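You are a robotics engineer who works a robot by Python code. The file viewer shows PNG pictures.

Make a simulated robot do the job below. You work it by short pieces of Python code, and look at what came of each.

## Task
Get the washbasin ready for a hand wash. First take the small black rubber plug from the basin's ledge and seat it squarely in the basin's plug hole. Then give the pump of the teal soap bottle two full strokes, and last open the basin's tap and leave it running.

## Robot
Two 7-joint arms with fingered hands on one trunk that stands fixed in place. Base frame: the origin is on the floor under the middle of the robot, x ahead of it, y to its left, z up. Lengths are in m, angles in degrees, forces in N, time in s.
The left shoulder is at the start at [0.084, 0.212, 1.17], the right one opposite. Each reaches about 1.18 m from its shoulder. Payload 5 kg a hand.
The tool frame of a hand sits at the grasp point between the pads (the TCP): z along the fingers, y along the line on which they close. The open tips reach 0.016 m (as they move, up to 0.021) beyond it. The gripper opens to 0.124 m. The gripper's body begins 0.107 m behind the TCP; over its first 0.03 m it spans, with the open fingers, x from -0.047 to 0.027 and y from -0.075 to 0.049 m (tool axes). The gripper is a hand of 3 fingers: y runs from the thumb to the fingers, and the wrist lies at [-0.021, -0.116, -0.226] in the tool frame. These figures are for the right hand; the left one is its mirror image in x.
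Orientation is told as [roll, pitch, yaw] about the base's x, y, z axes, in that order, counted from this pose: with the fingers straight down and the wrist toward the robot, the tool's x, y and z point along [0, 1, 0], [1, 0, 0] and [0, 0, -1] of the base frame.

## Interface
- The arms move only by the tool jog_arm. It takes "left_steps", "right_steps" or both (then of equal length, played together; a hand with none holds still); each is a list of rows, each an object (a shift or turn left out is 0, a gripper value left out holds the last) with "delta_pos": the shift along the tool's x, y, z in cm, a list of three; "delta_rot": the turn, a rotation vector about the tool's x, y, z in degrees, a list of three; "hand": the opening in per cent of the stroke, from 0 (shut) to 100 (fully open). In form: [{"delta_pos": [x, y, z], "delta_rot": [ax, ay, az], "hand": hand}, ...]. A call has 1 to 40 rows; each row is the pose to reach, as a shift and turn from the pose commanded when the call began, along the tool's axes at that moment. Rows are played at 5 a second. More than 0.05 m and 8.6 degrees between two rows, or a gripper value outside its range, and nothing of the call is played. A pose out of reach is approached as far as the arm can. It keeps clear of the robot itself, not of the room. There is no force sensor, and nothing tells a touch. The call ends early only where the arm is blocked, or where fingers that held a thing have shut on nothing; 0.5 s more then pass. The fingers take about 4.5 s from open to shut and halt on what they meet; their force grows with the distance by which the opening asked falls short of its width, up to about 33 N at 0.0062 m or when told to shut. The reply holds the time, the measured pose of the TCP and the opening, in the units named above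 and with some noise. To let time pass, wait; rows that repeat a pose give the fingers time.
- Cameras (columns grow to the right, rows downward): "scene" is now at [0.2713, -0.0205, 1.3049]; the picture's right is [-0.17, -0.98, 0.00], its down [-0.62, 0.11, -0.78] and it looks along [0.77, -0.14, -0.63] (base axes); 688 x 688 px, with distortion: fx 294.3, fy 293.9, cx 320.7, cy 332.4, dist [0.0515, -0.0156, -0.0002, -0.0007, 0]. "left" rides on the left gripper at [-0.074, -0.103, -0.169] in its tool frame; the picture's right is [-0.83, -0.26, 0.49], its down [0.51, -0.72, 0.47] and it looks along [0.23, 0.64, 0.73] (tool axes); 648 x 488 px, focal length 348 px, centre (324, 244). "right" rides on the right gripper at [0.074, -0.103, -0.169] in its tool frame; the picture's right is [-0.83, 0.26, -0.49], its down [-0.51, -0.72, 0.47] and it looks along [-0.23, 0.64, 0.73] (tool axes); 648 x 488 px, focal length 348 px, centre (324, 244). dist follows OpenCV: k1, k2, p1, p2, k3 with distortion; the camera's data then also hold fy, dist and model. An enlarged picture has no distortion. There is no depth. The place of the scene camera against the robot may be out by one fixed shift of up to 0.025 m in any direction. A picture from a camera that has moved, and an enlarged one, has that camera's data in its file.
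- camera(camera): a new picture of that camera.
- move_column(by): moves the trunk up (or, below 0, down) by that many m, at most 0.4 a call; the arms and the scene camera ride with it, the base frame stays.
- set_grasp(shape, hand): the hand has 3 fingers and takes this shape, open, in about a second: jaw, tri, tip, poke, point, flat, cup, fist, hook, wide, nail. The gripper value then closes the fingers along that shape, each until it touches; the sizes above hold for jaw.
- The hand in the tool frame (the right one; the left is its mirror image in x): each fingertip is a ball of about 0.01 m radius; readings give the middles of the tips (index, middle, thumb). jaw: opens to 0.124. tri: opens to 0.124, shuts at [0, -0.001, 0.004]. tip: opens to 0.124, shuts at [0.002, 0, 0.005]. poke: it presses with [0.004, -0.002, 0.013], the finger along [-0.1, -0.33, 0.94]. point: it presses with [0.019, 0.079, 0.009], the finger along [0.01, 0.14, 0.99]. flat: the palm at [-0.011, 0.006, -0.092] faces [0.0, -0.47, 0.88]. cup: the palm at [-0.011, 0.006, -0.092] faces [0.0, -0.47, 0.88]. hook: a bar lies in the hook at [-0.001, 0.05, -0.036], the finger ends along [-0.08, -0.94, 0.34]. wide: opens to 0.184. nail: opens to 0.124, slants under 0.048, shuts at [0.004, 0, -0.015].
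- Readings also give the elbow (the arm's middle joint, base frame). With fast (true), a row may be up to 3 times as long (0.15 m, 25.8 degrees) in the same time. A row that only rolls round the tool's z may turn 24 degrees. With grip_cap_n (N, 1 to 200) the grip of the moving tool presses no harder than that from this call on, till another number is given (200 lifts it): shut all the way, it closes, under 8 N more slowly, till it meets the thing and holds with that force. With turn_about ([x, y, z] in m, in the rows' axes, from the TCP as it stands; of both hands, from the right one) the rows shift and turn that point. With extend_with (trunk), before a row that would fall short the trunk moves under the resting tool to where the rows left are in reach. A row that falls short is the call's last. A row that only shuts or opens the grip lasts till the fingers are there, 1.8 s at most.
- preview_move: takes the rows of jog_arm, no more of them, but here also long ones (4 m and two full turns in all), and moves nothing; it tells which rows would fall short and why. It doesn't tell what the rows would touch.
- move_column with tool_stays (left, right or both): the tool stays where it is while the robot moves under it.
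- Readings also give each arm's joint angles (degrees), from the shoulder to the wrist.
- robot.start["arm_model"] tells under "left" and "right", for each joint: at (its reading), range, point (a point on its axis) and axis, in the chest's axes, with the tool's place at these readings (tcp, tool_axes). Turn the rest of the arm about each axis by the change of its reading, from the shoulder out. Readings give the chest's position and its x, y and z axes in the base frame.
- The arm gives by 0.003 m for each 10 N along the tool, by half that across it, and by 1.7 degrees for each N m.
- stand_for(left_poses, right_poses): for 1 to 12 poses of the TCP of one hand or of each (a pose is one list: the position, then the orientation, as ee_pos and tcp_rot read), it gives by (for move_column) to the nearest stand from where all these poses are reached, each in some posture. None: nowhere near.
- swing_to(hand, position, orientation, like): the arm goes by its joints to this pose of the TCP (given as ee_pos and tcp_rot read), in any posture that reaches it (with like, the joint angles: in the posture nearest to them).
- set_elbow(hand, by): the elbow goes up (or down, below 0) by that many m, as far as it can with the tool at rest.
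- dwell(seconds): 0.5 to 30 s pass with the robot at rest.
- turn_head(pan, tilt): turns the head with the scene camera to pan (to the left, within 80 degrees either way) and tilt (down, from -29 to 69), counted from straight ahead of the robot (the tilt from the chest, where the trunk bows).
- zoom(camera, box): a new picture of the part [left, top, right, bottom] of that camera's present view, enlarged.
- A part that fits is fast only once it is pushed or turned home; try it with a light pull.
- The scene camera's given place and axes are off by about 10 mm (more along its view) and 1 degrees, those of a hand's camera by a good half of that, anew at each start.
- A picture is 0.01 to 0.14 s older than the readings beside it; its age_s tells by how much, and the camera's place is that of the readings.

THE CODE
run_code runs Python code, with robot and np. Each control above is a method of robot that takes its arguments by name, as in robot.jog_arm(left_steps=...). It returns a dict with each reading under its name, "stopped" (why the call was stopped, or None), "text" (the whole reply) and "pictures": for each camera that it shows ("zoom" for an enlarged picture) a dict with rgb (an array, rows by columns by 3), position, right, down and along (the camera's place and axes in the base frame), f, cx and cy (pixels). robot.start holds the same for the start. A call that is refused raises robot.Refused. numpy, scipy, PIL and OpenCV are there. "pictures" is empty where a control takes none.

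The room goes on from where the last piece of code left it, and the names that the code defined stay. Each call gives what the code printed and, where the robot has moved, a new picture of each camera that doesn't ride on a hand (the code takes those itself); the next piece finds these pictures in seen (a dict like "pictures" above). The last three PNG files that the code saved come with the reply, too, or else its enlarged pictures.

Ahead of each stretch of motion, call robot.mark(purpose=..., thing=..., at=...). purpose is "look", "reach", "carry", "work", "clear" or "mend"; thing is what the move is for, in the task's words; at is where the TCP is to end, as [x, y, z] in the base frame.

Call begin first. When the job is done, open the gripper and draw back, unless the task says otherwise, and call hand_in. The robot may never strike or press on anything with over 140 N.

Request:
begin()

```text
The code runs in /workdir/runs/start0.
time: 0.0
left_ee_pos: [0.5997, 0.0568, 1.1769]
left_tcp_rot: [-0.1, 0.0, 0.0]
left_opening: 0.124
left_shape: jaw
left_fingertips: [[-0.0091, 0.0711, 0.0047], [0.0163, 0.0703, 0.0048], [0.0003, -0.0724, 0.0024]]
left_joint angles: [127.1, 38.1, -61.8, 126.3, 73.7, -109.8, 79.1]
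left_elbow: [0.4779, 0.4821, 1.2234]
right_ee_pos: [0.5936, -0.5105, 1.1582]
right_tcp_rot: [0.0, 0.0, 0.1]
right_opening: 0.1236
right_shape: jaw
right_fingertips: [[0.0087, 0.0713, 0.004], [-0.0153, 0.0722, 0.0054], [-0.0005, -0.0721, 0.0024]]
right_joint angles: [35.2, 89.7, 25.3, 115.8, 86.1, -82.6, 25.9]
right_elbow: [0.116, -0.6868, 1.1862]
trunk travel left (down, up): [-0.364, 0.2]
chest position: [0.0674, -0.0, 1.1809]
chest axes: [[0.8496, 0.0, -0.5275], [0.0, 1.0, 0.0], [0.5275, 0.0, 0.8496]]
head pan, tilt: [-10.1, 38.8]
at 0 s; pictures: scene
```

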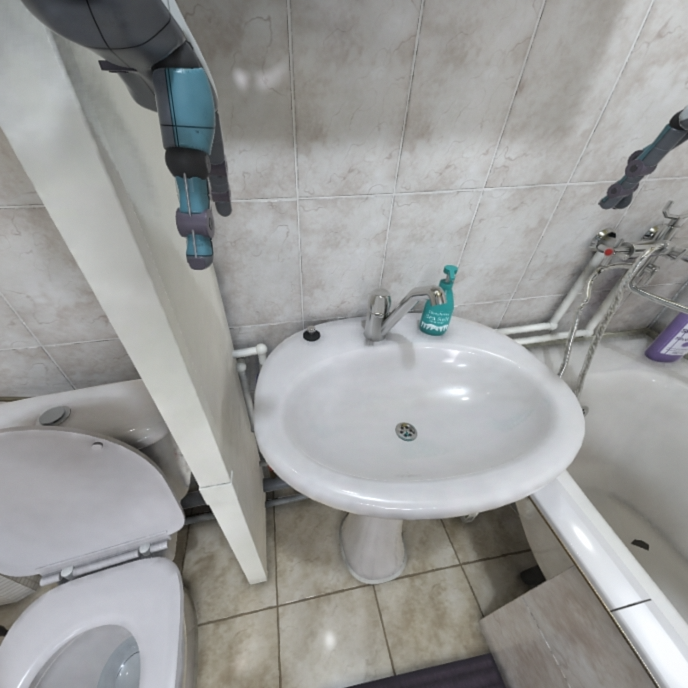

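```python
import json
from PIL import Image
print({k:(v if k not in('pictures',) else list(v.keys())) for k,v in robot.start.items()})
P=robot.start['pictures']['scene']
print({k:v for k,v in P.items() if k!='rgb'})
z1=robot.zoom(camera='scene',box=[280,240,480,440])
print(z1['text'])
Image.fromarray(z1['pictures']['zoom']['rgb']).save('z1.png')
l=robot.camera(camera='left'); r=robot.camera(camera='right')
print(l['text'])
Image.fromarray(l['pictures']['left']['rgb']).save('l.png')
Image.fromarray(r['pictures']['right']['rgb']).save('r.png')
```

```text
{'stopped': None, 'text': 'time: 0.0\nleft_ee_pos: [0.5997, 0.0568, 1.1769]\nleft_tcp_rot: [-0.1, 0.0, 0.0]\nleft_opening: 0.124\nleft_shape: jaw\nleft_fingertips: [[-0.0091, 0.0711, 0.0047], [0.0163, 0.0703, 0.0048], [0.0003, -0.0724, 0.0024]]\nleft_joint angles: [127.1, 38.1, -61.8, 126.3, 73.7, -109.8, 79.1]\nleft_elbow: [0.4779, 0.4821, 1.2234]\nright_ee_pos: [0.5936, -0.5105, 1.1582]\nright_tcp_rot: [0.0, 0.0, 0.1]\nright_opening: 0.1236\nright_shape: jaw\nright_fingertips: [[0.0087, 0.0713, 0.004], [-0.0153, 0.0722, 0.0054], [-0.0005, -0.0721, 0.0024]]\nright_joint angles: [35.2, 89.7, 25.3, 115.8, 86.1, -82.6, 25.9]\nright_elbow: [0.116, -0.6868, 1.1862]\ntrunk travel left (down, up): [-0.364, 0.2]\nchest position: [0.0674, -0.0, 1.1809]\nchest axes: [[0.8496, 0.0, -0.5275], [0.0, 1.0, 0.0], [0.5275, 0.0, 0.8496]]\nhead pan, tilt: [-10.1, 38.8]', 'time': 0.0, 'left_ee_pos': [0.5997, 0.0568, 1.1769], 'left_tcp_rot': [-0.1, 0.0, 0.0], 'left_opening': 0.124, 'left_shape': 'jaw', 'left_fingertips': [[-0.0091, 0.0711, 0.0047], [0.0163, 0.0703, 0.0048], [0.0003, -0.0724, 0.0024]], 'left_joint angles': [127.1, 38.1, -61.8, 126.3, 73.7, -109.8, 79.1], 'left_elbow': [0.4779, 0.4821, 1.2234], 'right_ee_pos': [0.5936, -0.5105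, 1.1582], 'right_tcp_rot': [0.0, 0.0, 0.1], 'right_opening': 0.1236, 'right_shape': 'jaw', 'right_fingertips': [[0.0087, 0.0713, 0.004], [-0.0153, 0.0722, 0.0054], [-0.0005, -0.0721, 0.0024]], 'right_joint angles': [35.2, 89.7, 25.3, 115.8, 86.1, -82.6, 25.9], 'right_elbow': [0.116, -0.6868, 1.1862], 'trunk travel left (down, up)': [-0.364, 0.2], 'chest position': [0.0674, -0.0, 1.1809], 'chest axes': [[0.8496, 0.0, -0.5275], [0.0, 1.0, 0.0], [0.5275, 0.0, 0.8496]], 'head pan, tilt': [-10.1, 38.8], 'pictures': ['scene', 'right', 'left'], 'arm_model': {'left': {'at': [127.14, 38.12, -61.81, 126.27, 73.68, -109.77, 79.14], 'range': [[-66.0, 170.0], [-23.0, 147.0], [-147.0, 147.0], [2.0, 144.0], [-164.0, 164.0], [-115.0, 115.0], [-172.0, 172.0]], 'point': [[0.02, 0.1279, 0.0], [0.02, 0.2117, 0.0], [0.11, 0.3003, 0.0682], [0.3253, 0.4822, 0.2526], [0.3111, 0.3547, 0.3219], [0.2356, 0.0772, 0.4082], [0.2869, 0.0772, 0.3884]], 'axis': [[0.0, -1.0, 0.0], [-0.6038, 0.0, 0.7971], [-0.6271, -0.6174, -0.475], [0.7647, -0.3716, -0.5264], [0.2513, 0.9242, -0.2874], [-0.3546, -0.1884, -0.9158], [-0.9325, 0.0, 0.3611]], 'slides': [False, False, False, False, False, False, False], 'tcp': [0.453, 0.0558, 0.2777], 'tool_axes': [[-0.0001, 1.0, -0.0001], [0.8496, 0.0001, 0.5275], [0.5275, 0.0, -0.8496]]}, 'right': {'at': [35.22, 89.7, 25.25, 115.79, 86.09, -82.58, 25.92], 'range': [[-66.0, 170.0], [-23.0, 147.0], [-147.0, 147.0], [2.0, 144.0], [-164.0, 164.0], [-115.0, 115.0], [-172.0, 172.0]], 'point': [[0.02, -0.128, 0.0], [0.02, -0.2117, 0.0], [0.0204, -0.3553, -0.0006], [0.0391, -0.6902, 0.0292], [0.1095, -0.6614, 0.1536], [0.2424, -0.5314, 0.3894], [0.2937, -0.5314, 0.3696]], 'axis': [[0.0, -1.0, 0.0], [-0.817, 0.0, -0.5767], [0.003, -1.0, -0.0043], [-0.8701, -0.0047, 0.4929], [0.4425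, 0.433, 0.7853], [0.1573, -0.8996, 0.4074], [0.9326, -0.0003, -0.3609]], 'slides': [False, False, False, False, False, False, False], 'tcp': [0.4597, -0.5101, 0.259], 'tool_axes': [[0.0005, 1.0, 0.0003], [0.8495, -0.0005, 0.5276], [0.5276, 0.0, -0.8495]]}}}
{'position': array([ 0.2713, -0.0205,  1.3049]), 'right': array([-0.1746, -0.9846,  0.    ]), 'down': array([-0.6171,  0.1094, -0.7792]), 'along': array([ 0.7672, -0.1361, -0.6268]), 'f': 294.3, 'cx': 320.7, 'cy': 332.4, 'fy': 293.9, 'dist': array([ 0.0515, -0.0156, -0.0002, -0.0007,  0.    ]), 'model': 'radial', 'age_s': 0.101}
3.46 times; it has an f, cx and cy of its own
taken
at 0 s; pictures: z1.png, l.png, r.png
```

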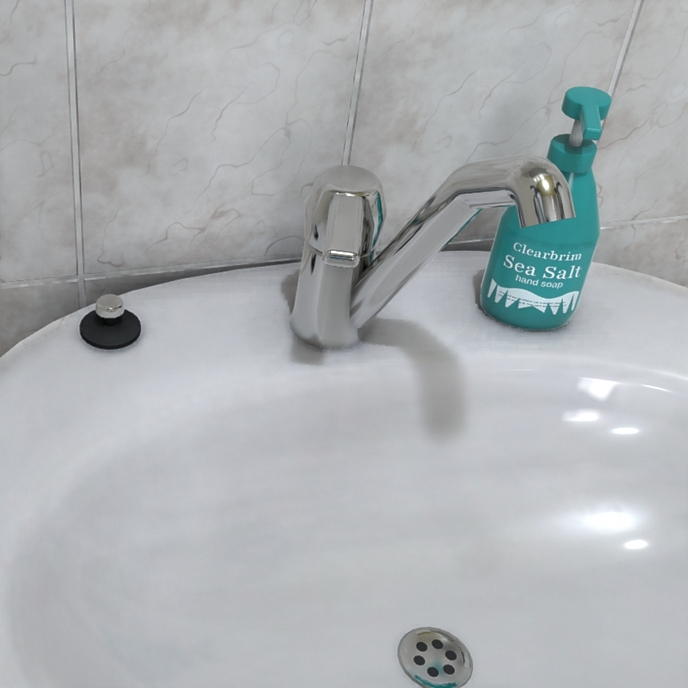

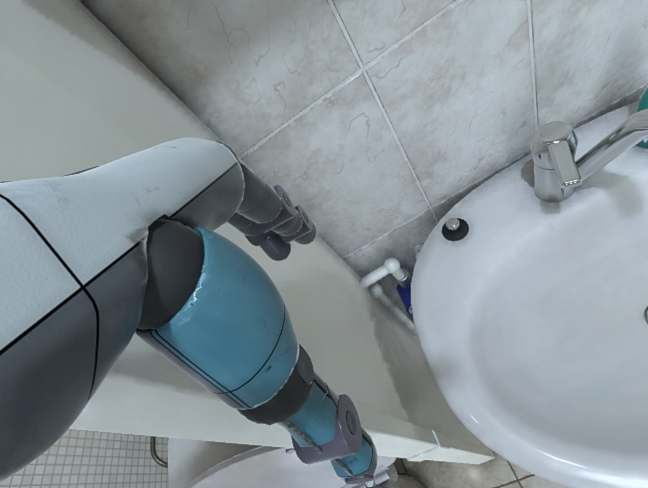

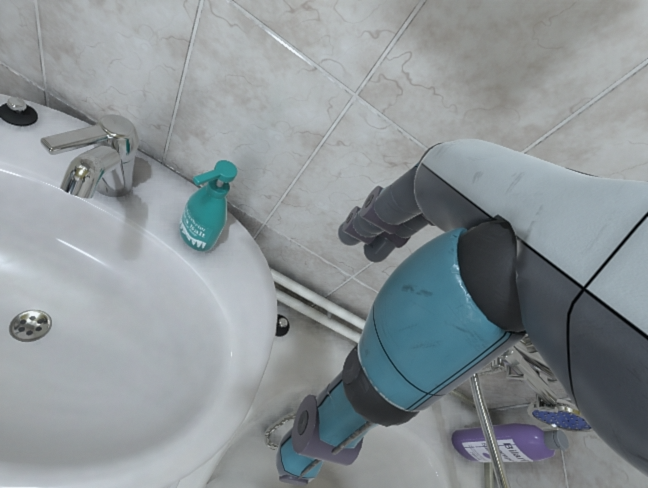

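```python
import cv2
from scipy.spatial.transform import Rotation as Rot
np.set_printoptions(precision=4,suppress=True)
S0=robot.start['pictures']['scene']; L0=l['pictures']['left']; R0=r['pictures']['right']
def info(P): return {k:v for k,v in P.items() if k!='rgb'}
print(info(L0));print(info(R0));print(info(z1['pictures']['zoom']))
def ray(P,uv):
    f=P['f'];fy=P.get('fy',f)
    if P.get('dist') is not None:
        K=np.array([[f,0,P['cx']],[0,fy,P['cy']],[0,0,1.]])
        x,y=cv2.undistortPoints(np.array([[uv]],float),K,np.array(P['dist'],float))[0,0]
    else:
        x,y=(uv[0]-P['cx'])/f,(uv[1]-P['cy'])/fy
    d=x*np.array(P['right'])+y*np.array(P['down'])+np.array(P['along'])
    return np.array(P['position'],float),d/np.linalg.norm(d)
def proj(P,X):
    X=np.atleast_2d(X)-np.array(P['position'])
    c=np.stack([X@np.array(P['right']),X@np.array(P['down']),X@np.array(P['along'])],1)
    f=P['f'];fy=P.get('fy',f)
    K=np.array([[f,0,P['cx']],[0,fy,P['cy']],[0,0,1.]])
    d=np.array(P['dist'],float) if P.get('dist') is not None else np.zeros(5)
    return cv2.projectPoints(c.astype(float),np.zeros(3),np.zeros(3),K,d)[0][:,0]
def tri(obs):
    A=np.zeros((3,3));b=np.zeros(3);rs=[]
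    for P,uv in obs:
        o,d=ray(P,uv);M=np.eye(3)-np.outer(d,d);A+=M;b+=M@o;rs.append((o,d))
    X=np.linalg.solve(A,b)
    return X,[round(float(np.linalg.norm(np.cross(X-o,d))),4) for o,d in rs]
def onz(P,uv,z):
    o,d=ray(P,uv);return o+d*(z-o[2])/d[2]
def zm(cam,c,h,name=None):
    z=robot.zoom(camera=cam,box=[int(c[0]-h),int(c[1]-h),int(c[0]+h),int(c[1]+h)])['pictures']['zoom']
    if name: Image.fromarray(z['rgb']).save(name)
    return z
zs_plug=zm('scene',(311,333),57,'a.png')
zl_plug=zm('left',(455,228),45,'b.png')
zr_plug=zm('right',(45,112),45,'c.png')
print(info(zl_plug),zl_plug['rgb'].shape)
```

```text
{'position': array([ 0.4954, -0.0186,  1.3471]), 'right': array([-0.2601, -0.8305, -0.4926]), 'down': array([-0.7219,  0.5061, -0.472 ]), 'along': array([ 0.6412,  0.2329, -0.7312]), 'f': 347.5, 'cx': 324.0, 'cy': 244.0, 'age_s': 0.108}
{'position': array([ 0.4916, -0.4367,  1.3273]), 'right': array([ 0.2607, -0.8296,  0.494 ]), 'down': array([-0.7216, -0.5073, -0.4713]), 'along': array([ 0.6414, -0.2336, -0.7307]), 'f': 347.5, 'cx': 324.0, 'cy': 244.0, 'age_s': 0.1}
{'position': array([ 0.2713, -0.0205,  1.3049]), 'right': array([-0.1746, -0.9846,  0.    ]), 'down': array([-0.6171,  0.1094, -0.7792]), 'along': array([ 0.7672, -0.1361, -0.6268]), 'f': 1018.0, 'cx': 142.0, 'cy': 317.9, 'age_s': 0.101}
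{'position': array([ 0.4954, -0.0186,  1.3471]), 'right': array([-0.2601, -0.8305, -0.4926]), 'down': array([-0.7219,  0.5061, -0.472 ]), 'along': array([ 0.6412,  0.2329, -0.7312]), 'f': 1884.0, 'cx': -386.3, 'cy': 330.8, 'age_s': 0.108} (488, 648, 3)
at 0 s; pictures: a.png, b.png, c.png
```

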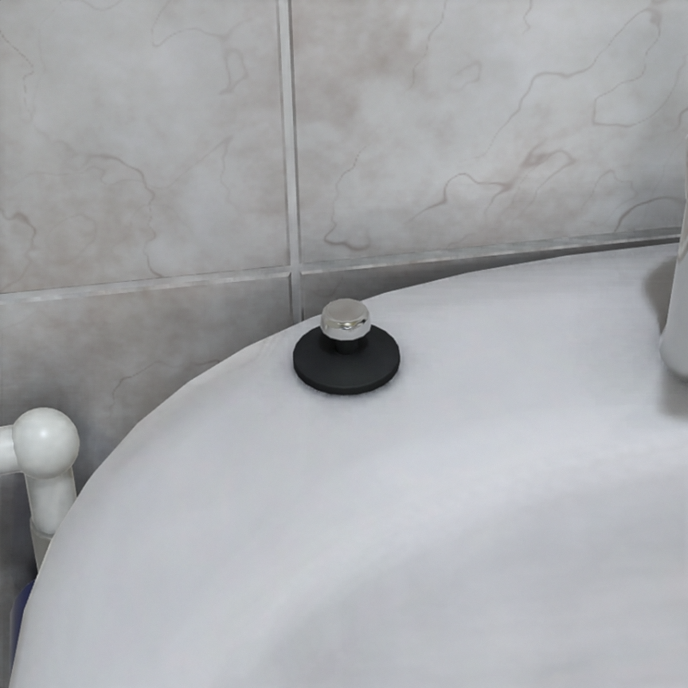

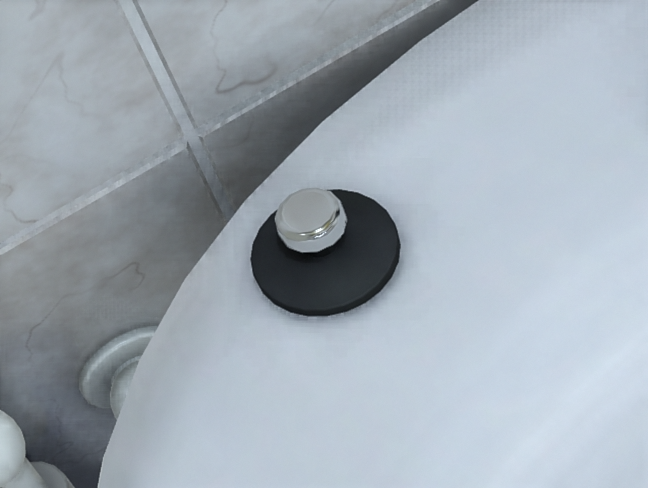

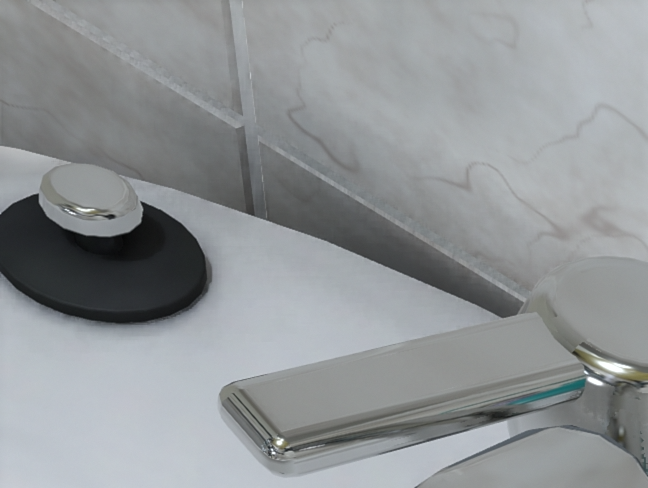

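```python
obs={}
obs['knob']=[(zs_plug,(345,310)),(zl_plug,(307.5,211.5)),(zr_plug,(88,186))]
obs['tileX']=[(zs_plug,(295,269)),(zl_plug,(194,142)),(zr_plug,(251,131))]
for k,o in obs.items(): print(k,tri(o),tri(o[1:]),tri(o[:2]))
zs_tap=zm('scene',(400,310),57,'a.png')
zl_tap=zm('left',(585,160),55,'b.png')
zr_tap=zm('right',(92,155),50,'c.png')
```

```text
knob (array([ 0.833 , -0.0891,  0.8558]), [0.011, 0.0136, 0.0039]) (array([ 0.8432, -0.08  ,  0.8352]), [0.0042, 0.0042]) (array([ 0.8008, -0.0827,  0.8903]), [0.0097, 0.0097])
tileX (array([ 0.8994, -0.0767,  0.828 ]), [0.0117, 0.0146, 0.0046]) (array([ 0.9127, -0.0669,  0.8045]), [0.0048, 0.0048]) (array([ 0.8548, -0.07  ,  0.8722]), [0.0096, 0.0096])
at 0 s; pictures: a.png, b.png, c.png
```

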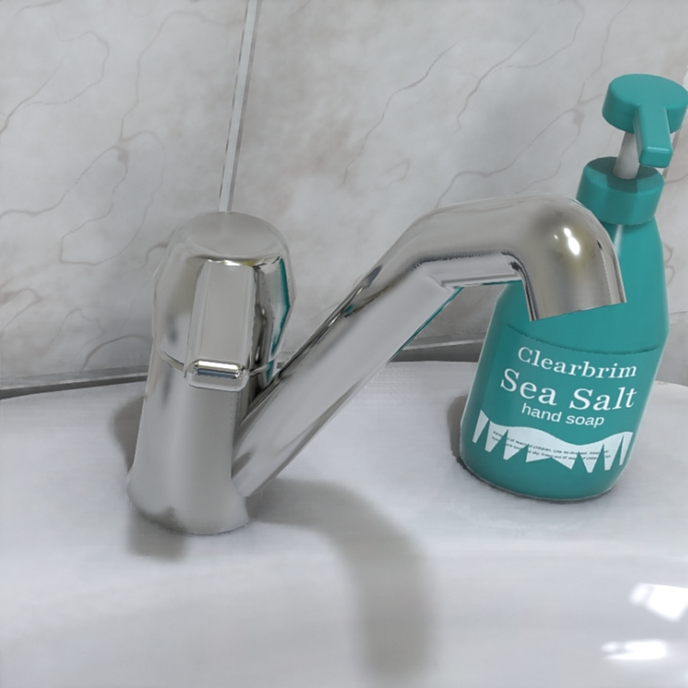

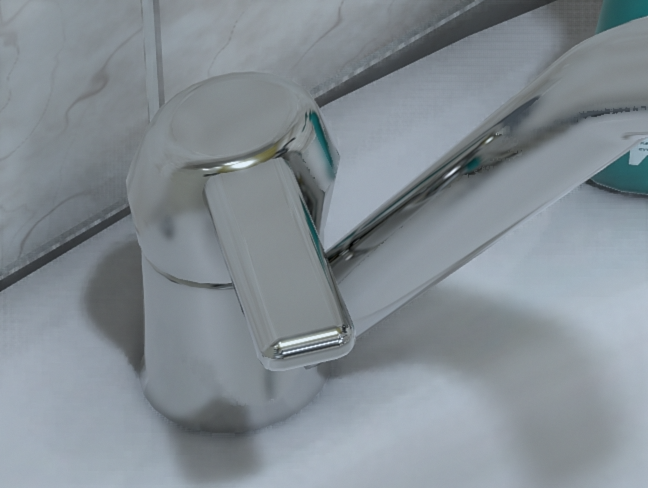

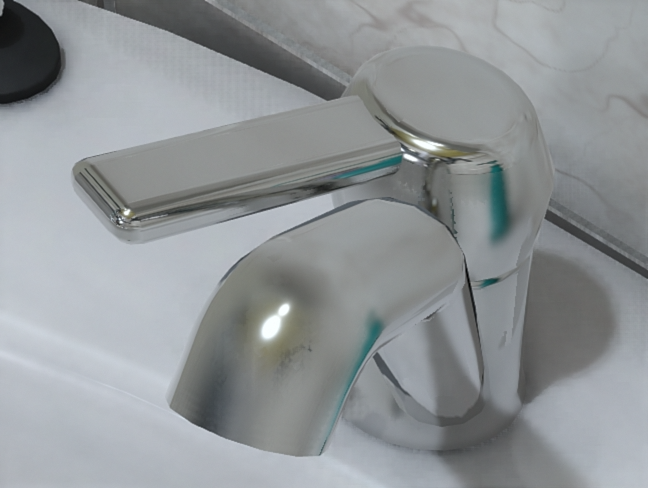

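```python
zs_soap=zm('scene',(445,298),57,'a.png')
zr_soap=zm('right',(208,205),55,'b.png')
zr_pump=zm('right',(216,180),40,'c.png')
```

```text
at 0 s; pictures: a.png, b.png, c.png
```

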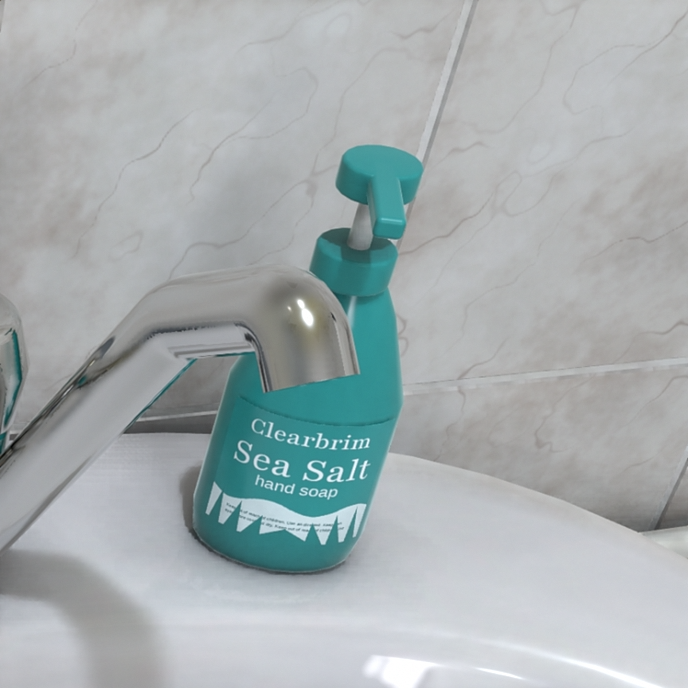

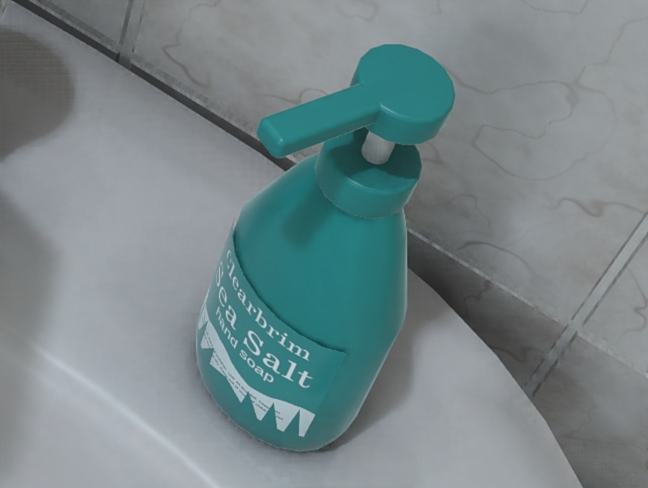

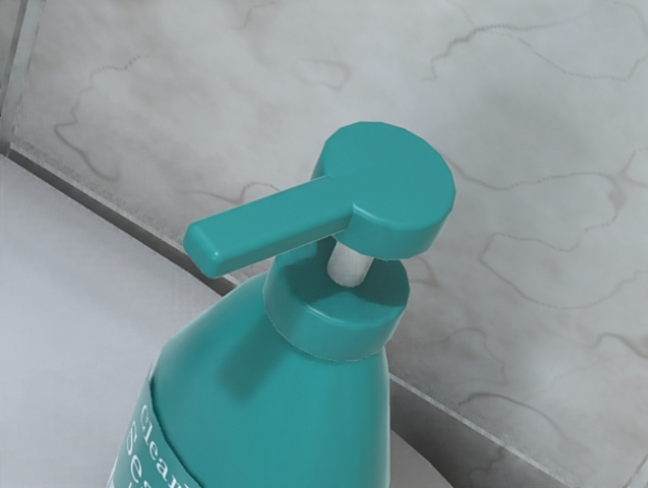

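```python
zs_dr=zm('scene',(406,431),57,'a.png')
zr_dr=zm('right',(54,325),40,'b.png')
zl_dr=zm('left',(600,315),40,'c.png')
```

```text
at 0 s; pictures: a.png, b.png, c.png
```

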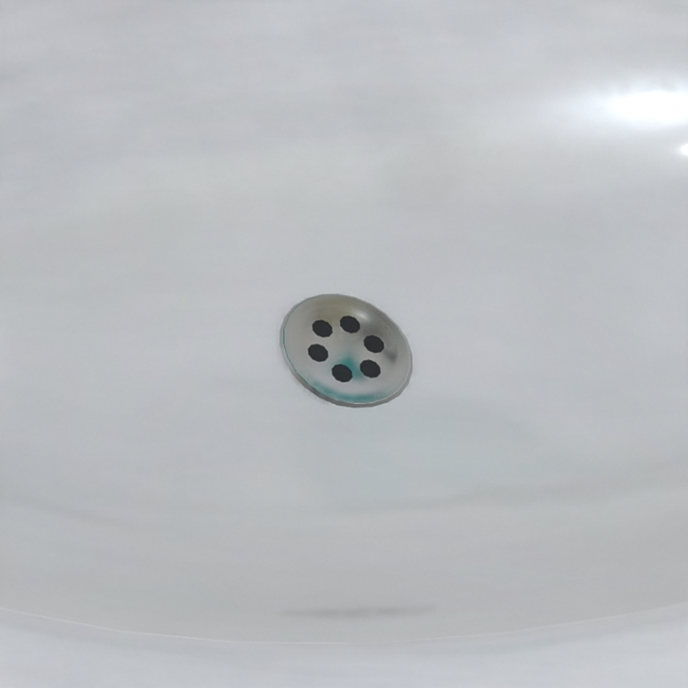

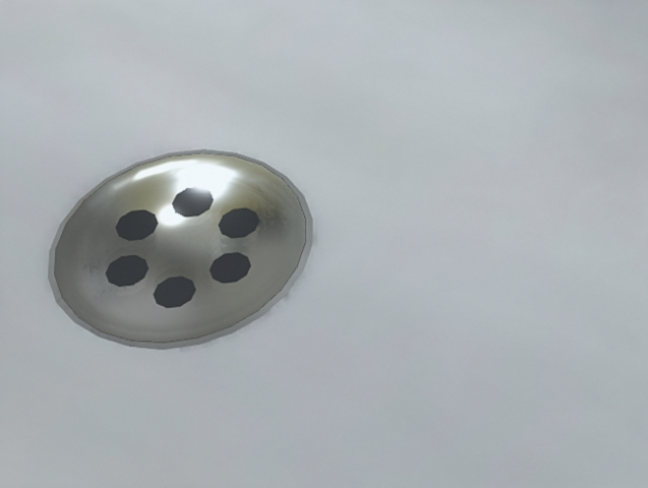

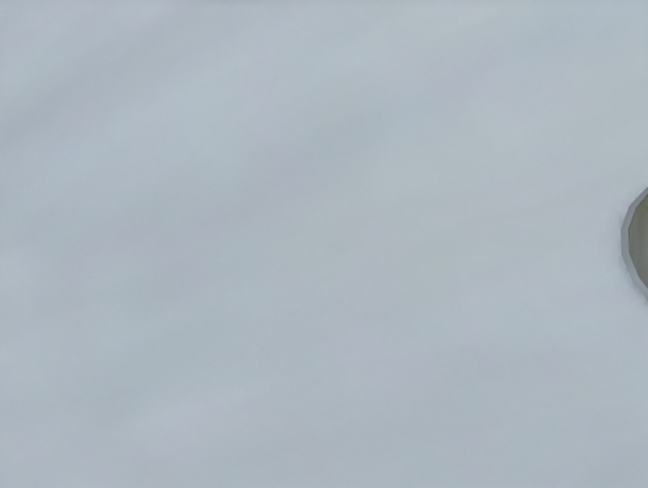

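```python
from PIL import ImageDraw
R_0=np.array([[0,1,0],[1,0,0],[0,0,-1.]]).T
def Rtool(rpy): return Rot.from_euler('xyz',rpy,degrees=True).as_matrix()@R_0
def rpy_of(R): return Rot.from_matrix(R@R_0.T).as_euler('xyz',degrees=True)
st=robot.start
def tips(st,h):
    R=Rtool(st[h+'_tcp_rot']);return np.array(st[h+'_ee_pos'])+np.array(st[h+'_fingertips'])@R.T
def draw(P,pts,name,r3=None,col='red'):
    im=Image.fromarray(P['rgb']).copy();d=ImageDraw.Draw(im)
    for X in np.atleast_2d(pts):
        u,v=proj(P,X)[0]
        d.line([u-4,v,u+4,v],fill=col);d.line([u,v-4,u,v+4],fill=col)
        if r3:
            w=X-np.array(P['position']);w/=np.linalg.norm(w);a=np.cross(w,[0.3,0.2,1]);a/=np.linalg.norm(a);b=np.cross(w,a)
            c=proj(P,np.array([X+r3*(a*np.cos(t)+b*np.sin(t)) for t in np.linspace(0,2*np.pi,40)]))
            d.line([tuple(p) for p in c],fill=col)
    im.save(name)
print(proj(S0,tips(st,'left')),proj(S0,tips(st,'right')),proj(L0,tips(st,'left')),proj(R0,tips(st,'right')))
zs_lh=zm('scene',(210,225),60); draw(zs_lh,tips(st,'left'),'a.png',0.01)
zs_rh=zm('scene',(628,170),57); draw(zs_rh,tips(st,'right'),'b.png',0.01)
zl_f=zm('left',(330,340),148); draw(zl_f,tips(st,'left'),'c.png',0.01)
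```

```text
[[213.3724 226.2034]
 [192.2432 227.5175]
 [185.8569 279.1628]] [[587.1122 215.2823]
 [600.0206 214.9458]
 [702.5333 252.485 ]] [[304.2612 229.7   ]
 [276.994  247.9563]
 [353.3172 448.6396]] [[342.6496 229.5697]
 [368.1399 246.2135]
 [291.4091 452.2424]]
at 0 s; pictures: a.png, b.png, c.png
```

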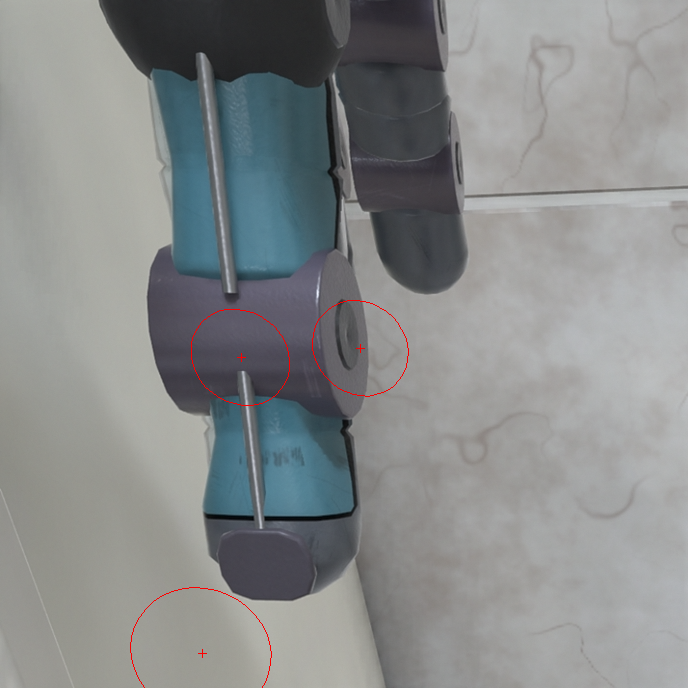

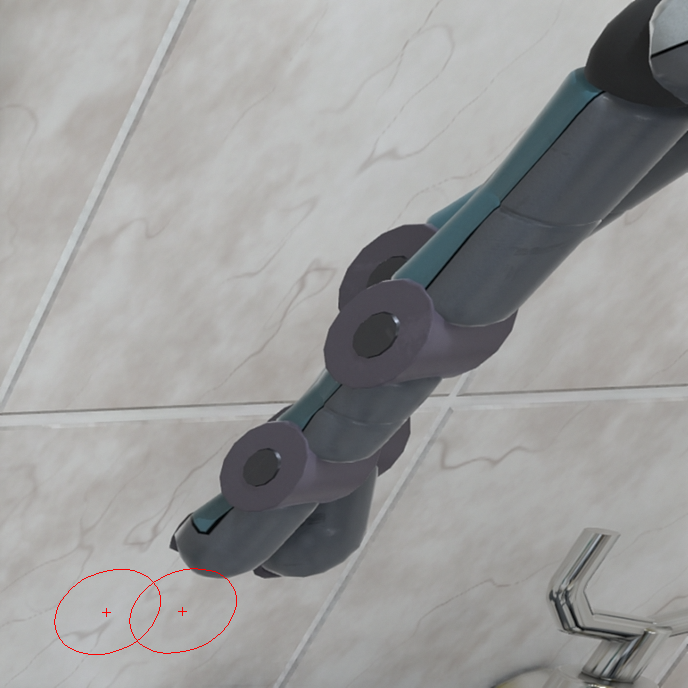

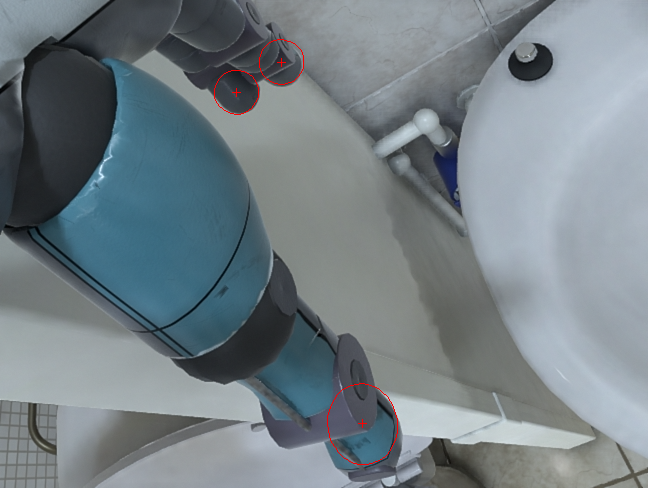

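```python
zl_f=zm('left',(290,232),41); draw(zl_f,tips(st,'left'),'a.png',0.01)
zr_f=zm('right',(362,232),41); draw(zr_f,tips(st,'right'),'b.png',0.01)
zr_t=zm('right',(305,445),41); draw(zr_t,tips(st,'right'),'c.png',0.01)
```

```text
at 0 s; pictures: a.png, b.png, c.png
```

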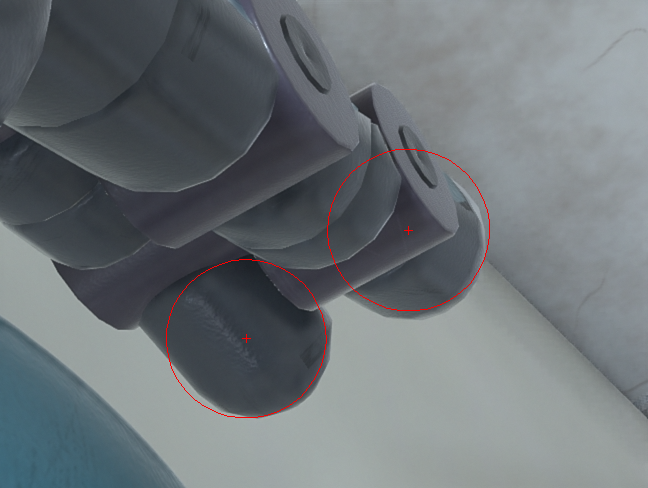

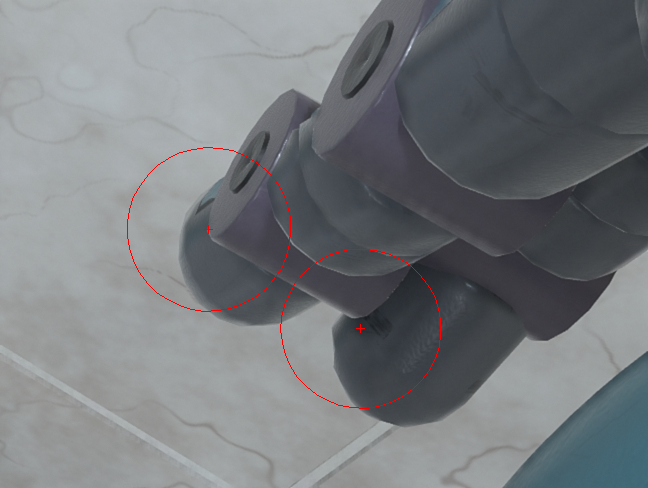

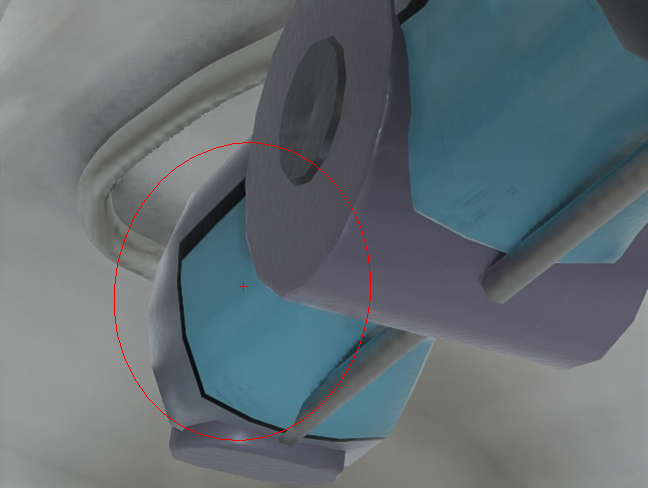

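```python
def sheet(Ps,name,cols=2):
    h=max(P['rgb'].shape[0] for P in Ps);w=max(P['rgb'].shape[1] for P in Ps)
    rows=(len(Ps)+cols-1)//cols
    im=np.zeros((rows*h,cols*w,3),np.uint8)
    for i,P in enumerate(Ps):
        a=P['rgb'];im[(i//cols)*h:(i//cols)*h+a.shape[0],(i%cols)*w:(i%cols)*w+a.shape[1]]=a
    Image.fromarray(im).save(name)
zs_w=zm('scene',(400,270),130,'a.png')
zl_w=zm('left',(480,125),125,'b.png')
zr_w=zm('right',(200,150),150,'c.png')
```

```text
at 0 s; pictures: a.png, b.png, c.png
```

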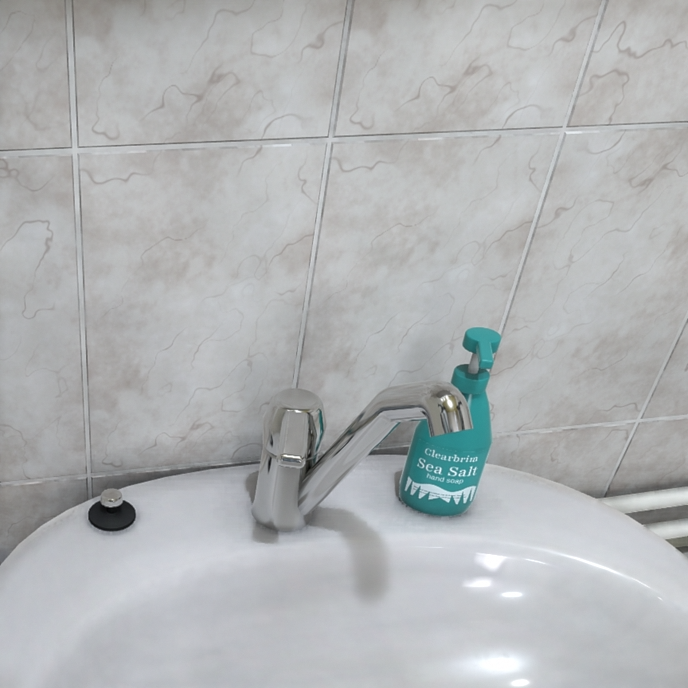

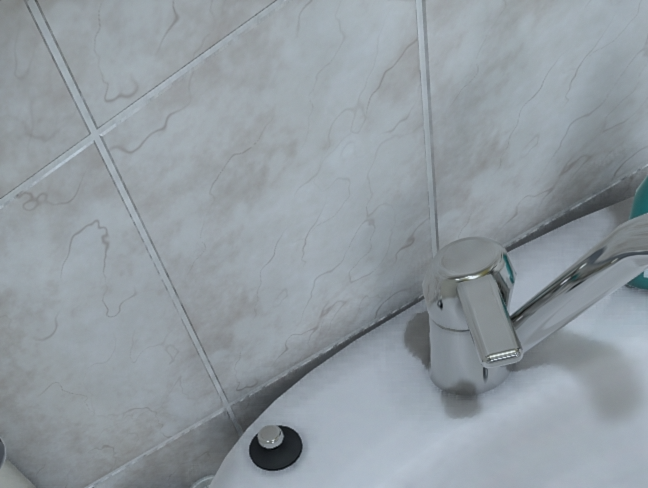

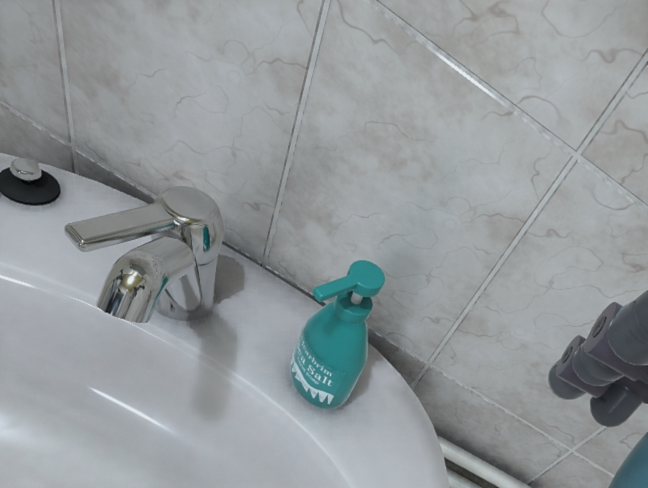

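```python
from scipy.optimize import least_squares
def tag(cam,*Ps):
    for P in Ps: P['cam']=cam
tag('scene',S0,zs_plug,zs_tap,zs_soap,zs_dr,zs_lh,zs_rh,zs_w)
tag('left',L0,zl_plug,zl_tap,zl_dr,zl_f,zl_w)
tag('right',R0,zr_plug,zr_tap,zr_soap,zr_pump,zr_dr,zr_f,zr_t,zr_w)
CAL={c:np.zeros(6) for c in('scene','left','right')}
def cor(P,cal=None):
    c=(cal or CAL)[P['cam']]
    A=np.stack([P['right'],P['down'],P['along']],1)
    U,_,V=np.linalg.svd(A);A=U@V
    B=A@Rot.from_rotvec(c[:3]).as_matrix()
    Q=dict(P);Q['right'],Q['down'],Q['along']=B.T;Q['position']=np.array(P['position'])+A@c[3:]
    return Q
def fproj(P,X):
    if P.get('dist') is not None: return proj(P,X)[0]
    d=X-P['position'];z=d@P['along']
    return np.array([P['cx']+P['f']*(d@P['right'])/z,P['cy']+P.get('fy',P['f'])*(d@P['down'])/z])
obs={
'knob':[(zs_plug,(345,310)),(zl_plug,(307.5,211.5)),(zr_plug,(88,186))],
'A0':[(zs_plug,(295,269)),(zl_plug,(194,142)),(zr_plug,(251,131))],
'A1':[(zs_w,(75,151)),(zl_w,(97,134))],
'B1':[(zs_w,(330,139))],
'B0':[(zr_soap,(123,64))],
'C1':[(zs_w,(564,129)),(zr_w,(578,154))],
'C0':[(zr_soap,(574,326))],
'D0':[(zs_w,(638,420)),(zr_w,(573,450))],
'D1':[(zs_rh,(1,418))],
'pump':[(zs_soap,(382,163)),(zr_pump,(388,174))],
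'nozzle':[(zs_soap,(390,229)),(zr_pump,(201,251))],
'captop':[(zs_tap,(231,235)),(zl_tap,(233,114)),(zr_tap,(443,95))],
'levertip':[(zs_tap,(217,375)),(zl_tap,(308,351)),(zr_tap,(101,199))],
'drain':[(zs_dr,(346,348.5)),(zr_dr,(183,247))],
}
tl,tr=tips(st,'left'),tips(st,'right')
known=[(zs_lh,(420,247),tl[0],.001),(zs_lh,(287,535),tl[2],.002),(zs_rh,(226,535),tr[0],.001),(zs_rh,(310,534),tr[1],.001),
 (zl_f,(406,239),tl[0],.0007),(zl_f,(249,338),tl[1],.0007),(zr_f,(258,246),tr[0],.0007),(zr_f,(411,347),tr[1],.0007),(zr_t,(285,325),tr[2],.002)]
def BA(verbose=True):
    names=list(obs);cams=list(CAL)
    x0=[CAL[c] for c in cams]
    for n in names:
        if n in PT: x0.append(PT[n])
        elif len(obs[n])>1: x0.append(tri([(cor(o[0]),o[1]) for o in obs[n]])[0])
        else:
            o,d=ray(cor(obs[n][0][0]),obs[n][0][1]);x0.append(o+d*(0.9-o[0])/d[0])
    x0=np.concatenate(x0)
    def un(x): return {c:x[6*i:6*i+6] for i,c in enumerate(cams)},{n:x[18+3*i:21+3*i] for i,n in enumerate(names)}
    def res(x,show=False):
        cal,pt=un(x);r=[];cache={}
        def C(P):
            if id(P) not in cache: cache[id(P)]=cor(P,cal)
            return cache[id(P)]
        for c in cams:
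            r+=list(cal[c][:3]/np.radians(0.8 if c=='scene' else 0.45))+list(cal[c][3:]/(0.015 if c=='scene' else 0.004))
        for n in names:
            for o in obs[n]:
                Q=C(o[0]);s=o[2] if len(o)>2 else 0.0008
                e=(fproj(Q,pt[n])-o[1])/Q['f']*((pt[n]-Q['position'])@Q['along']);r+=list(e/s)
                if show: print(n,Q['cam'],np.round(e*1000,1),end='; ')
        for P,uv,X,s in known:
            Q=C(P);e=(fproj(Q,X)-uv)/Q['f']*((X-Q['position'])@Q['along']);r+=list(e/s)
            if show: print('known',Q['cam'],np.round(e*1000,1),end='; ')
        for a in 'ABCD': r+=list((pt[a+'1'][:2]-pt[a+'0'][:2])/0.0015)
        for a in 'BCD':
            r+=[(pt[a+'1'][2]-pt['A1'][2])/0.0015,(pt[a+'0'][2]-pt['A0'][2])/0.0015]
        r+=list((pt['A0']+pt['C0']-2*pt['B0'])[:2]/0.002)+list((pt['B0']+pt['D0']-2*pt['C0'])[:2]/0.002)
        return np.array(r)
    s=least_squares(res,x0,loss='soft_l1',x_scale=0.01)
    cal,pt=un(s.x);CAL.update(cal);PT.update(pt)
    sd=np.sqrt(np.diag(np.linalg.inv(s.jac.T@s.jac)));sc,sp=un(sd)
    if verbose: res(s.x,True);print()
    for c in cams: print(c,np.degrees(cal[c][:3]),cal[c][3:]*1000,'sd',np.degrees(sc[c][:3]),sc[c][3:]*1000)
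    for n in names: print(n,pt[n],np.round(sp[n]*1000,1))
PT={}
BA()
```

```text
knob scene [-0. -0.]; knob left [0.1 0.1]; knob right [ 0.1 -0.1]; A0 scene [0.2 1.2]; A0 left [ 0.  -0.5]; A0 right [-0.2 -0.2]; A1 scene [ 0.2 -0.2]; A1 left [-0.2  0.2]; B1 scene [0.1 0.1]; B0 right [ 0.2 -0.8]; C1 scene [ 0.2 -0.2]; C1 right [-0.3  0.1]; C0 right [0.2 0.2]; D0 scene [-0.1  0.3]; D0 right [0.1 0.2]; D1 scene [-0.3 -0. ]; pump scene [-0. -0.]; pump right [-0.  0.]; nozzle scene [-0.1 -0.2]; nozzle right [-0.   0.2]; captop scene [ 0.5 -0.6]; captop left [-0.2  1. ]; captop right [0.1 0. ]; levertip scene [-1.1 -0. ]; levertip left [ 0.3 -0.6]; levertip right [-0.1  0.4]; drain scene [-0.2 -0.2]; drain right [0.  0.3]; known scene [0.2 1.1]; known scene [-1.5 -0.4]; known scene [ 1.4 -0.2]; known scene [-0.4  0.1]; known left [ 0.4 -0.6]; known left [-0.4  0.5]; known right [ 0.  -0.1]; known right [-0.3 -0.2]; known right [ 1.  -1.4]; 
scene [-0.1936 -0.1258 -0.3123] [-15.9222  14.274   12.6028] sd [0.2585 0.2425 0.1559] [2.7341 2.0916 1.9808]
left [ 0.0231  0.0187 -0.2721] [-0.0609 -0.4745  0.3459] sd [0.3057 0.2248 0.215 ] [1.3463 1.5424 2.1186]
right [ 0.0251 -0.6457 -0.4167] [-3.14   -1.7283 -0.0807] sd [0.2564 0.2607 0.1882] [1.3181 1.2846 1.6229]
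knob [ 0.8324 -0.079   0.8464] [3.  1.1 3.1]
A0 [ 0.899  -0.0663  0.8179] [3.5 1.2 3.6]
A1 [ 0.8989 -0.0664  1.1212] [3.6 1.1 1.6]
B1 [ 0.8986 -0.2658  1.1215] [3.4 1.6 1.7]
B0 [ 0.8983 -0.2662  0.814 ] [3.2 1.4 4.3]
C1 [ 0.8998 -0.4665  1.1211] [2.7 1.7 1.6]
C0 [ 0.8991 -0.4665  0.818 ] [3.  2.1 3.6]
D0 [ 0.8997 -0.6679  0.8192] [3.4 3.4 3.5]
D1 [ 0.8987 -0.669   1.1217] [3.7 3.6 1.8]
pump [ 0.8034 -0.3812  0.9921] [1.9 1.2 1.7]
nozzle [ 0.7626 -0.3626  0.9895] [1.8 1.1 1.6]
captop [ 0.8123 -0.235   0.9424] [2.2 1.2 2.1]
levertip [ 0.7371 -0.2039  0.9351] [2.  1.1 2. ]
drain [ 0.611  -0.2571  0.7004] [2.3 1.4 3.3]
at 0 s; pictures: none, as the robot has not moved
```

```python
def onx(P,uv,x):
    o,d=ray(P,uv);return o+d*(x-o[0])/d[0]
def ony(P,uv,y):
    o,d=ray(P,uv);return o+d*(y-o[1])/d[1]
Sc,Lc,Rc=cor(S0),cor(L0),cor(R0)
print('partition foot',onz(Sc,(250,584),0),onz(Sc,(267,581),0))
print('junction',onx(Sc,(215,270),.899),onx(Sc,(232,340),.899),onx(Lc,(80,0),.899),onx(Lc,(340,258),.899))
print('partition edge',[onx(Sc,u,0.53) for u in[(229,483),(201,487),(100,170),(60,55),(0,128)]])
print('joint',tri([(Sc,(229,483)),(Lc,(440,446))]))
print('spout end',tri([(cor(zs_tap),(577,311)),(cor(zr_tap),(246,431))]))
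print('spout top bend',tri([(cor(zs_tap),(455,240)),(cor(zr_tap),(400,255))]))
print('rim',[onz(Sc,u,0.82) for u in[(255,420),(275,470),(330,505),(400,519),(470,514),(540,488),(584,425),(560,375),(500,333),(440,314),(350,319),(290,335)]])
print('inner rim',[onz(Sc,u,0.82) for u in[(283,420),(300,455),(350,480),(420,488),(490,478),(540,450),(560,415),(530,375),(470,347),(400,342),(330,360),(295,385)]])
def circ(c,r,n=48,ax=(0,0,1)):
    ax=np.array(ax,float);ax/=np.linalg.norm(ax);a=np.cross(ax,[0,1,0.01]);a/=np.linalg.norm(a);b=np.cross(ax,a)
    return np.array([np.array(c)+r*(a*np.cos(t)+b*np.sin(t)) for t in np.linspace(0,2*np.pi,n)])
def over(P,curves,name=None,col='red'):
    Q=cor(P);im=Image.fromarray(P['rgb']).copy();d=ImageDraw.Draw(im)
    for c in curves: d.line([tuple(p) for p in proj(Q,c)],fill=col)
    if name: im.save(name)
    return {'rgb':np.array(im)}
dc=tri([(cor(zs_plug),(346.5,354)),(cor(zl_plug),(325,249)),(cor(zr_plug),(97,249))]);print('disc',dc)
k=PT['knob']
def plugcurves(k,ax=(0,0,1)):
    ax=np.array(ax,float)
    return [circ(k,.008,ax=ax),circ(k-.002*ax,.01,ax=ax),circ(k-.008*ax,.01,ax=ax),circ(k-.021*ax,.0225,ax=ax),circ(k-.025*ax,.022,ax=ax)]
cv=plugcurves(k)
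over(zs_plug,cv,'a.png');over(zl_plug,cv,'b.png');over(zr_plug,cv,'c.png');
```

```text
partition foot [0.566  0.1792 0.    ] [0.5637 0.1235 0.    ]
junction [0.899  0.1224 0.9812] [0.899  0.1234 0.7788] [0.899  0.1221 1.3308] [0.899  0.1251 0.8284]
partition edge [array([0.53  , 0.1068, 0.7691]), array([0.53  , 0.1509, 0.7728]), array([0.53  , 0.1049, 1.2408]), array([0.53  , 0.1004, 1.2981]), array([0.53  , 0.1502, 1.2642])]
joint (array([0.573 , 0.1235, 0.6815]), [0.0022, 0.0022])
spout end (array([ 0.6728, -0.2876,  0.993 ]), [0.0008, 0.0008])
spout top bend (array([ 0.7323, -0.2774,  0.9837]), [0.0002, 0.0002])
rim [array([0.6104, 0.0577, 0.82  ]), array([0.5123, 0.0261, 0.82  ]), array([ 0.4482, -0.0499,  0.82  ]), array([ 0.4149, -0.1428,  0.82  ]), array([ 0.4054, -0.2424,  0.82  ]), array([ 0.4217, -0.3649,  0.82  ]), array([ 0.5059, -0.5209,  0.82  ]), array([ 0.6183, -0.5742,  0.82  ]), array([ 0.7654, -0.5415,  0.82  ]), array([ 0.866, -0.436,  0.82 ]), array([ 0.8846, -0.1905,  0.82  ]), array([ 0.8441, -0.0269,  0.82  ])]
inner rim [array([0.6016, 0.0075, 0.82  ]), array([ 0.5299, -0.0156,  0.82  ]), array([ 0.4773, -0.0871,  0.82  ]), array([ 0.449 , -0.1883,  0.82  ]), array([ 0.4463, -0.3008,  0.82  ]), array([ 0.4754, -0.4099,  0.82  ]), array([ 0.5309, -0.4962,  0.82  ]), array([ 0.628 , -0.5136,  0.82  ]), array([ 0.7295, -0.4406,  0.82  ]), array([ 0.7735, -0.2863,  0.82  ]), array([ 0.7406, -0.1077,  0.82  ]), array([ 0.6808, -0.0226,  0.82  ])]
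disc (array([ 0.8312, -0.0791,  0.8249]), [0.0004, 0.0005, 0.0002])
at 0 s; pictures: a.png, b.png, c.png
```

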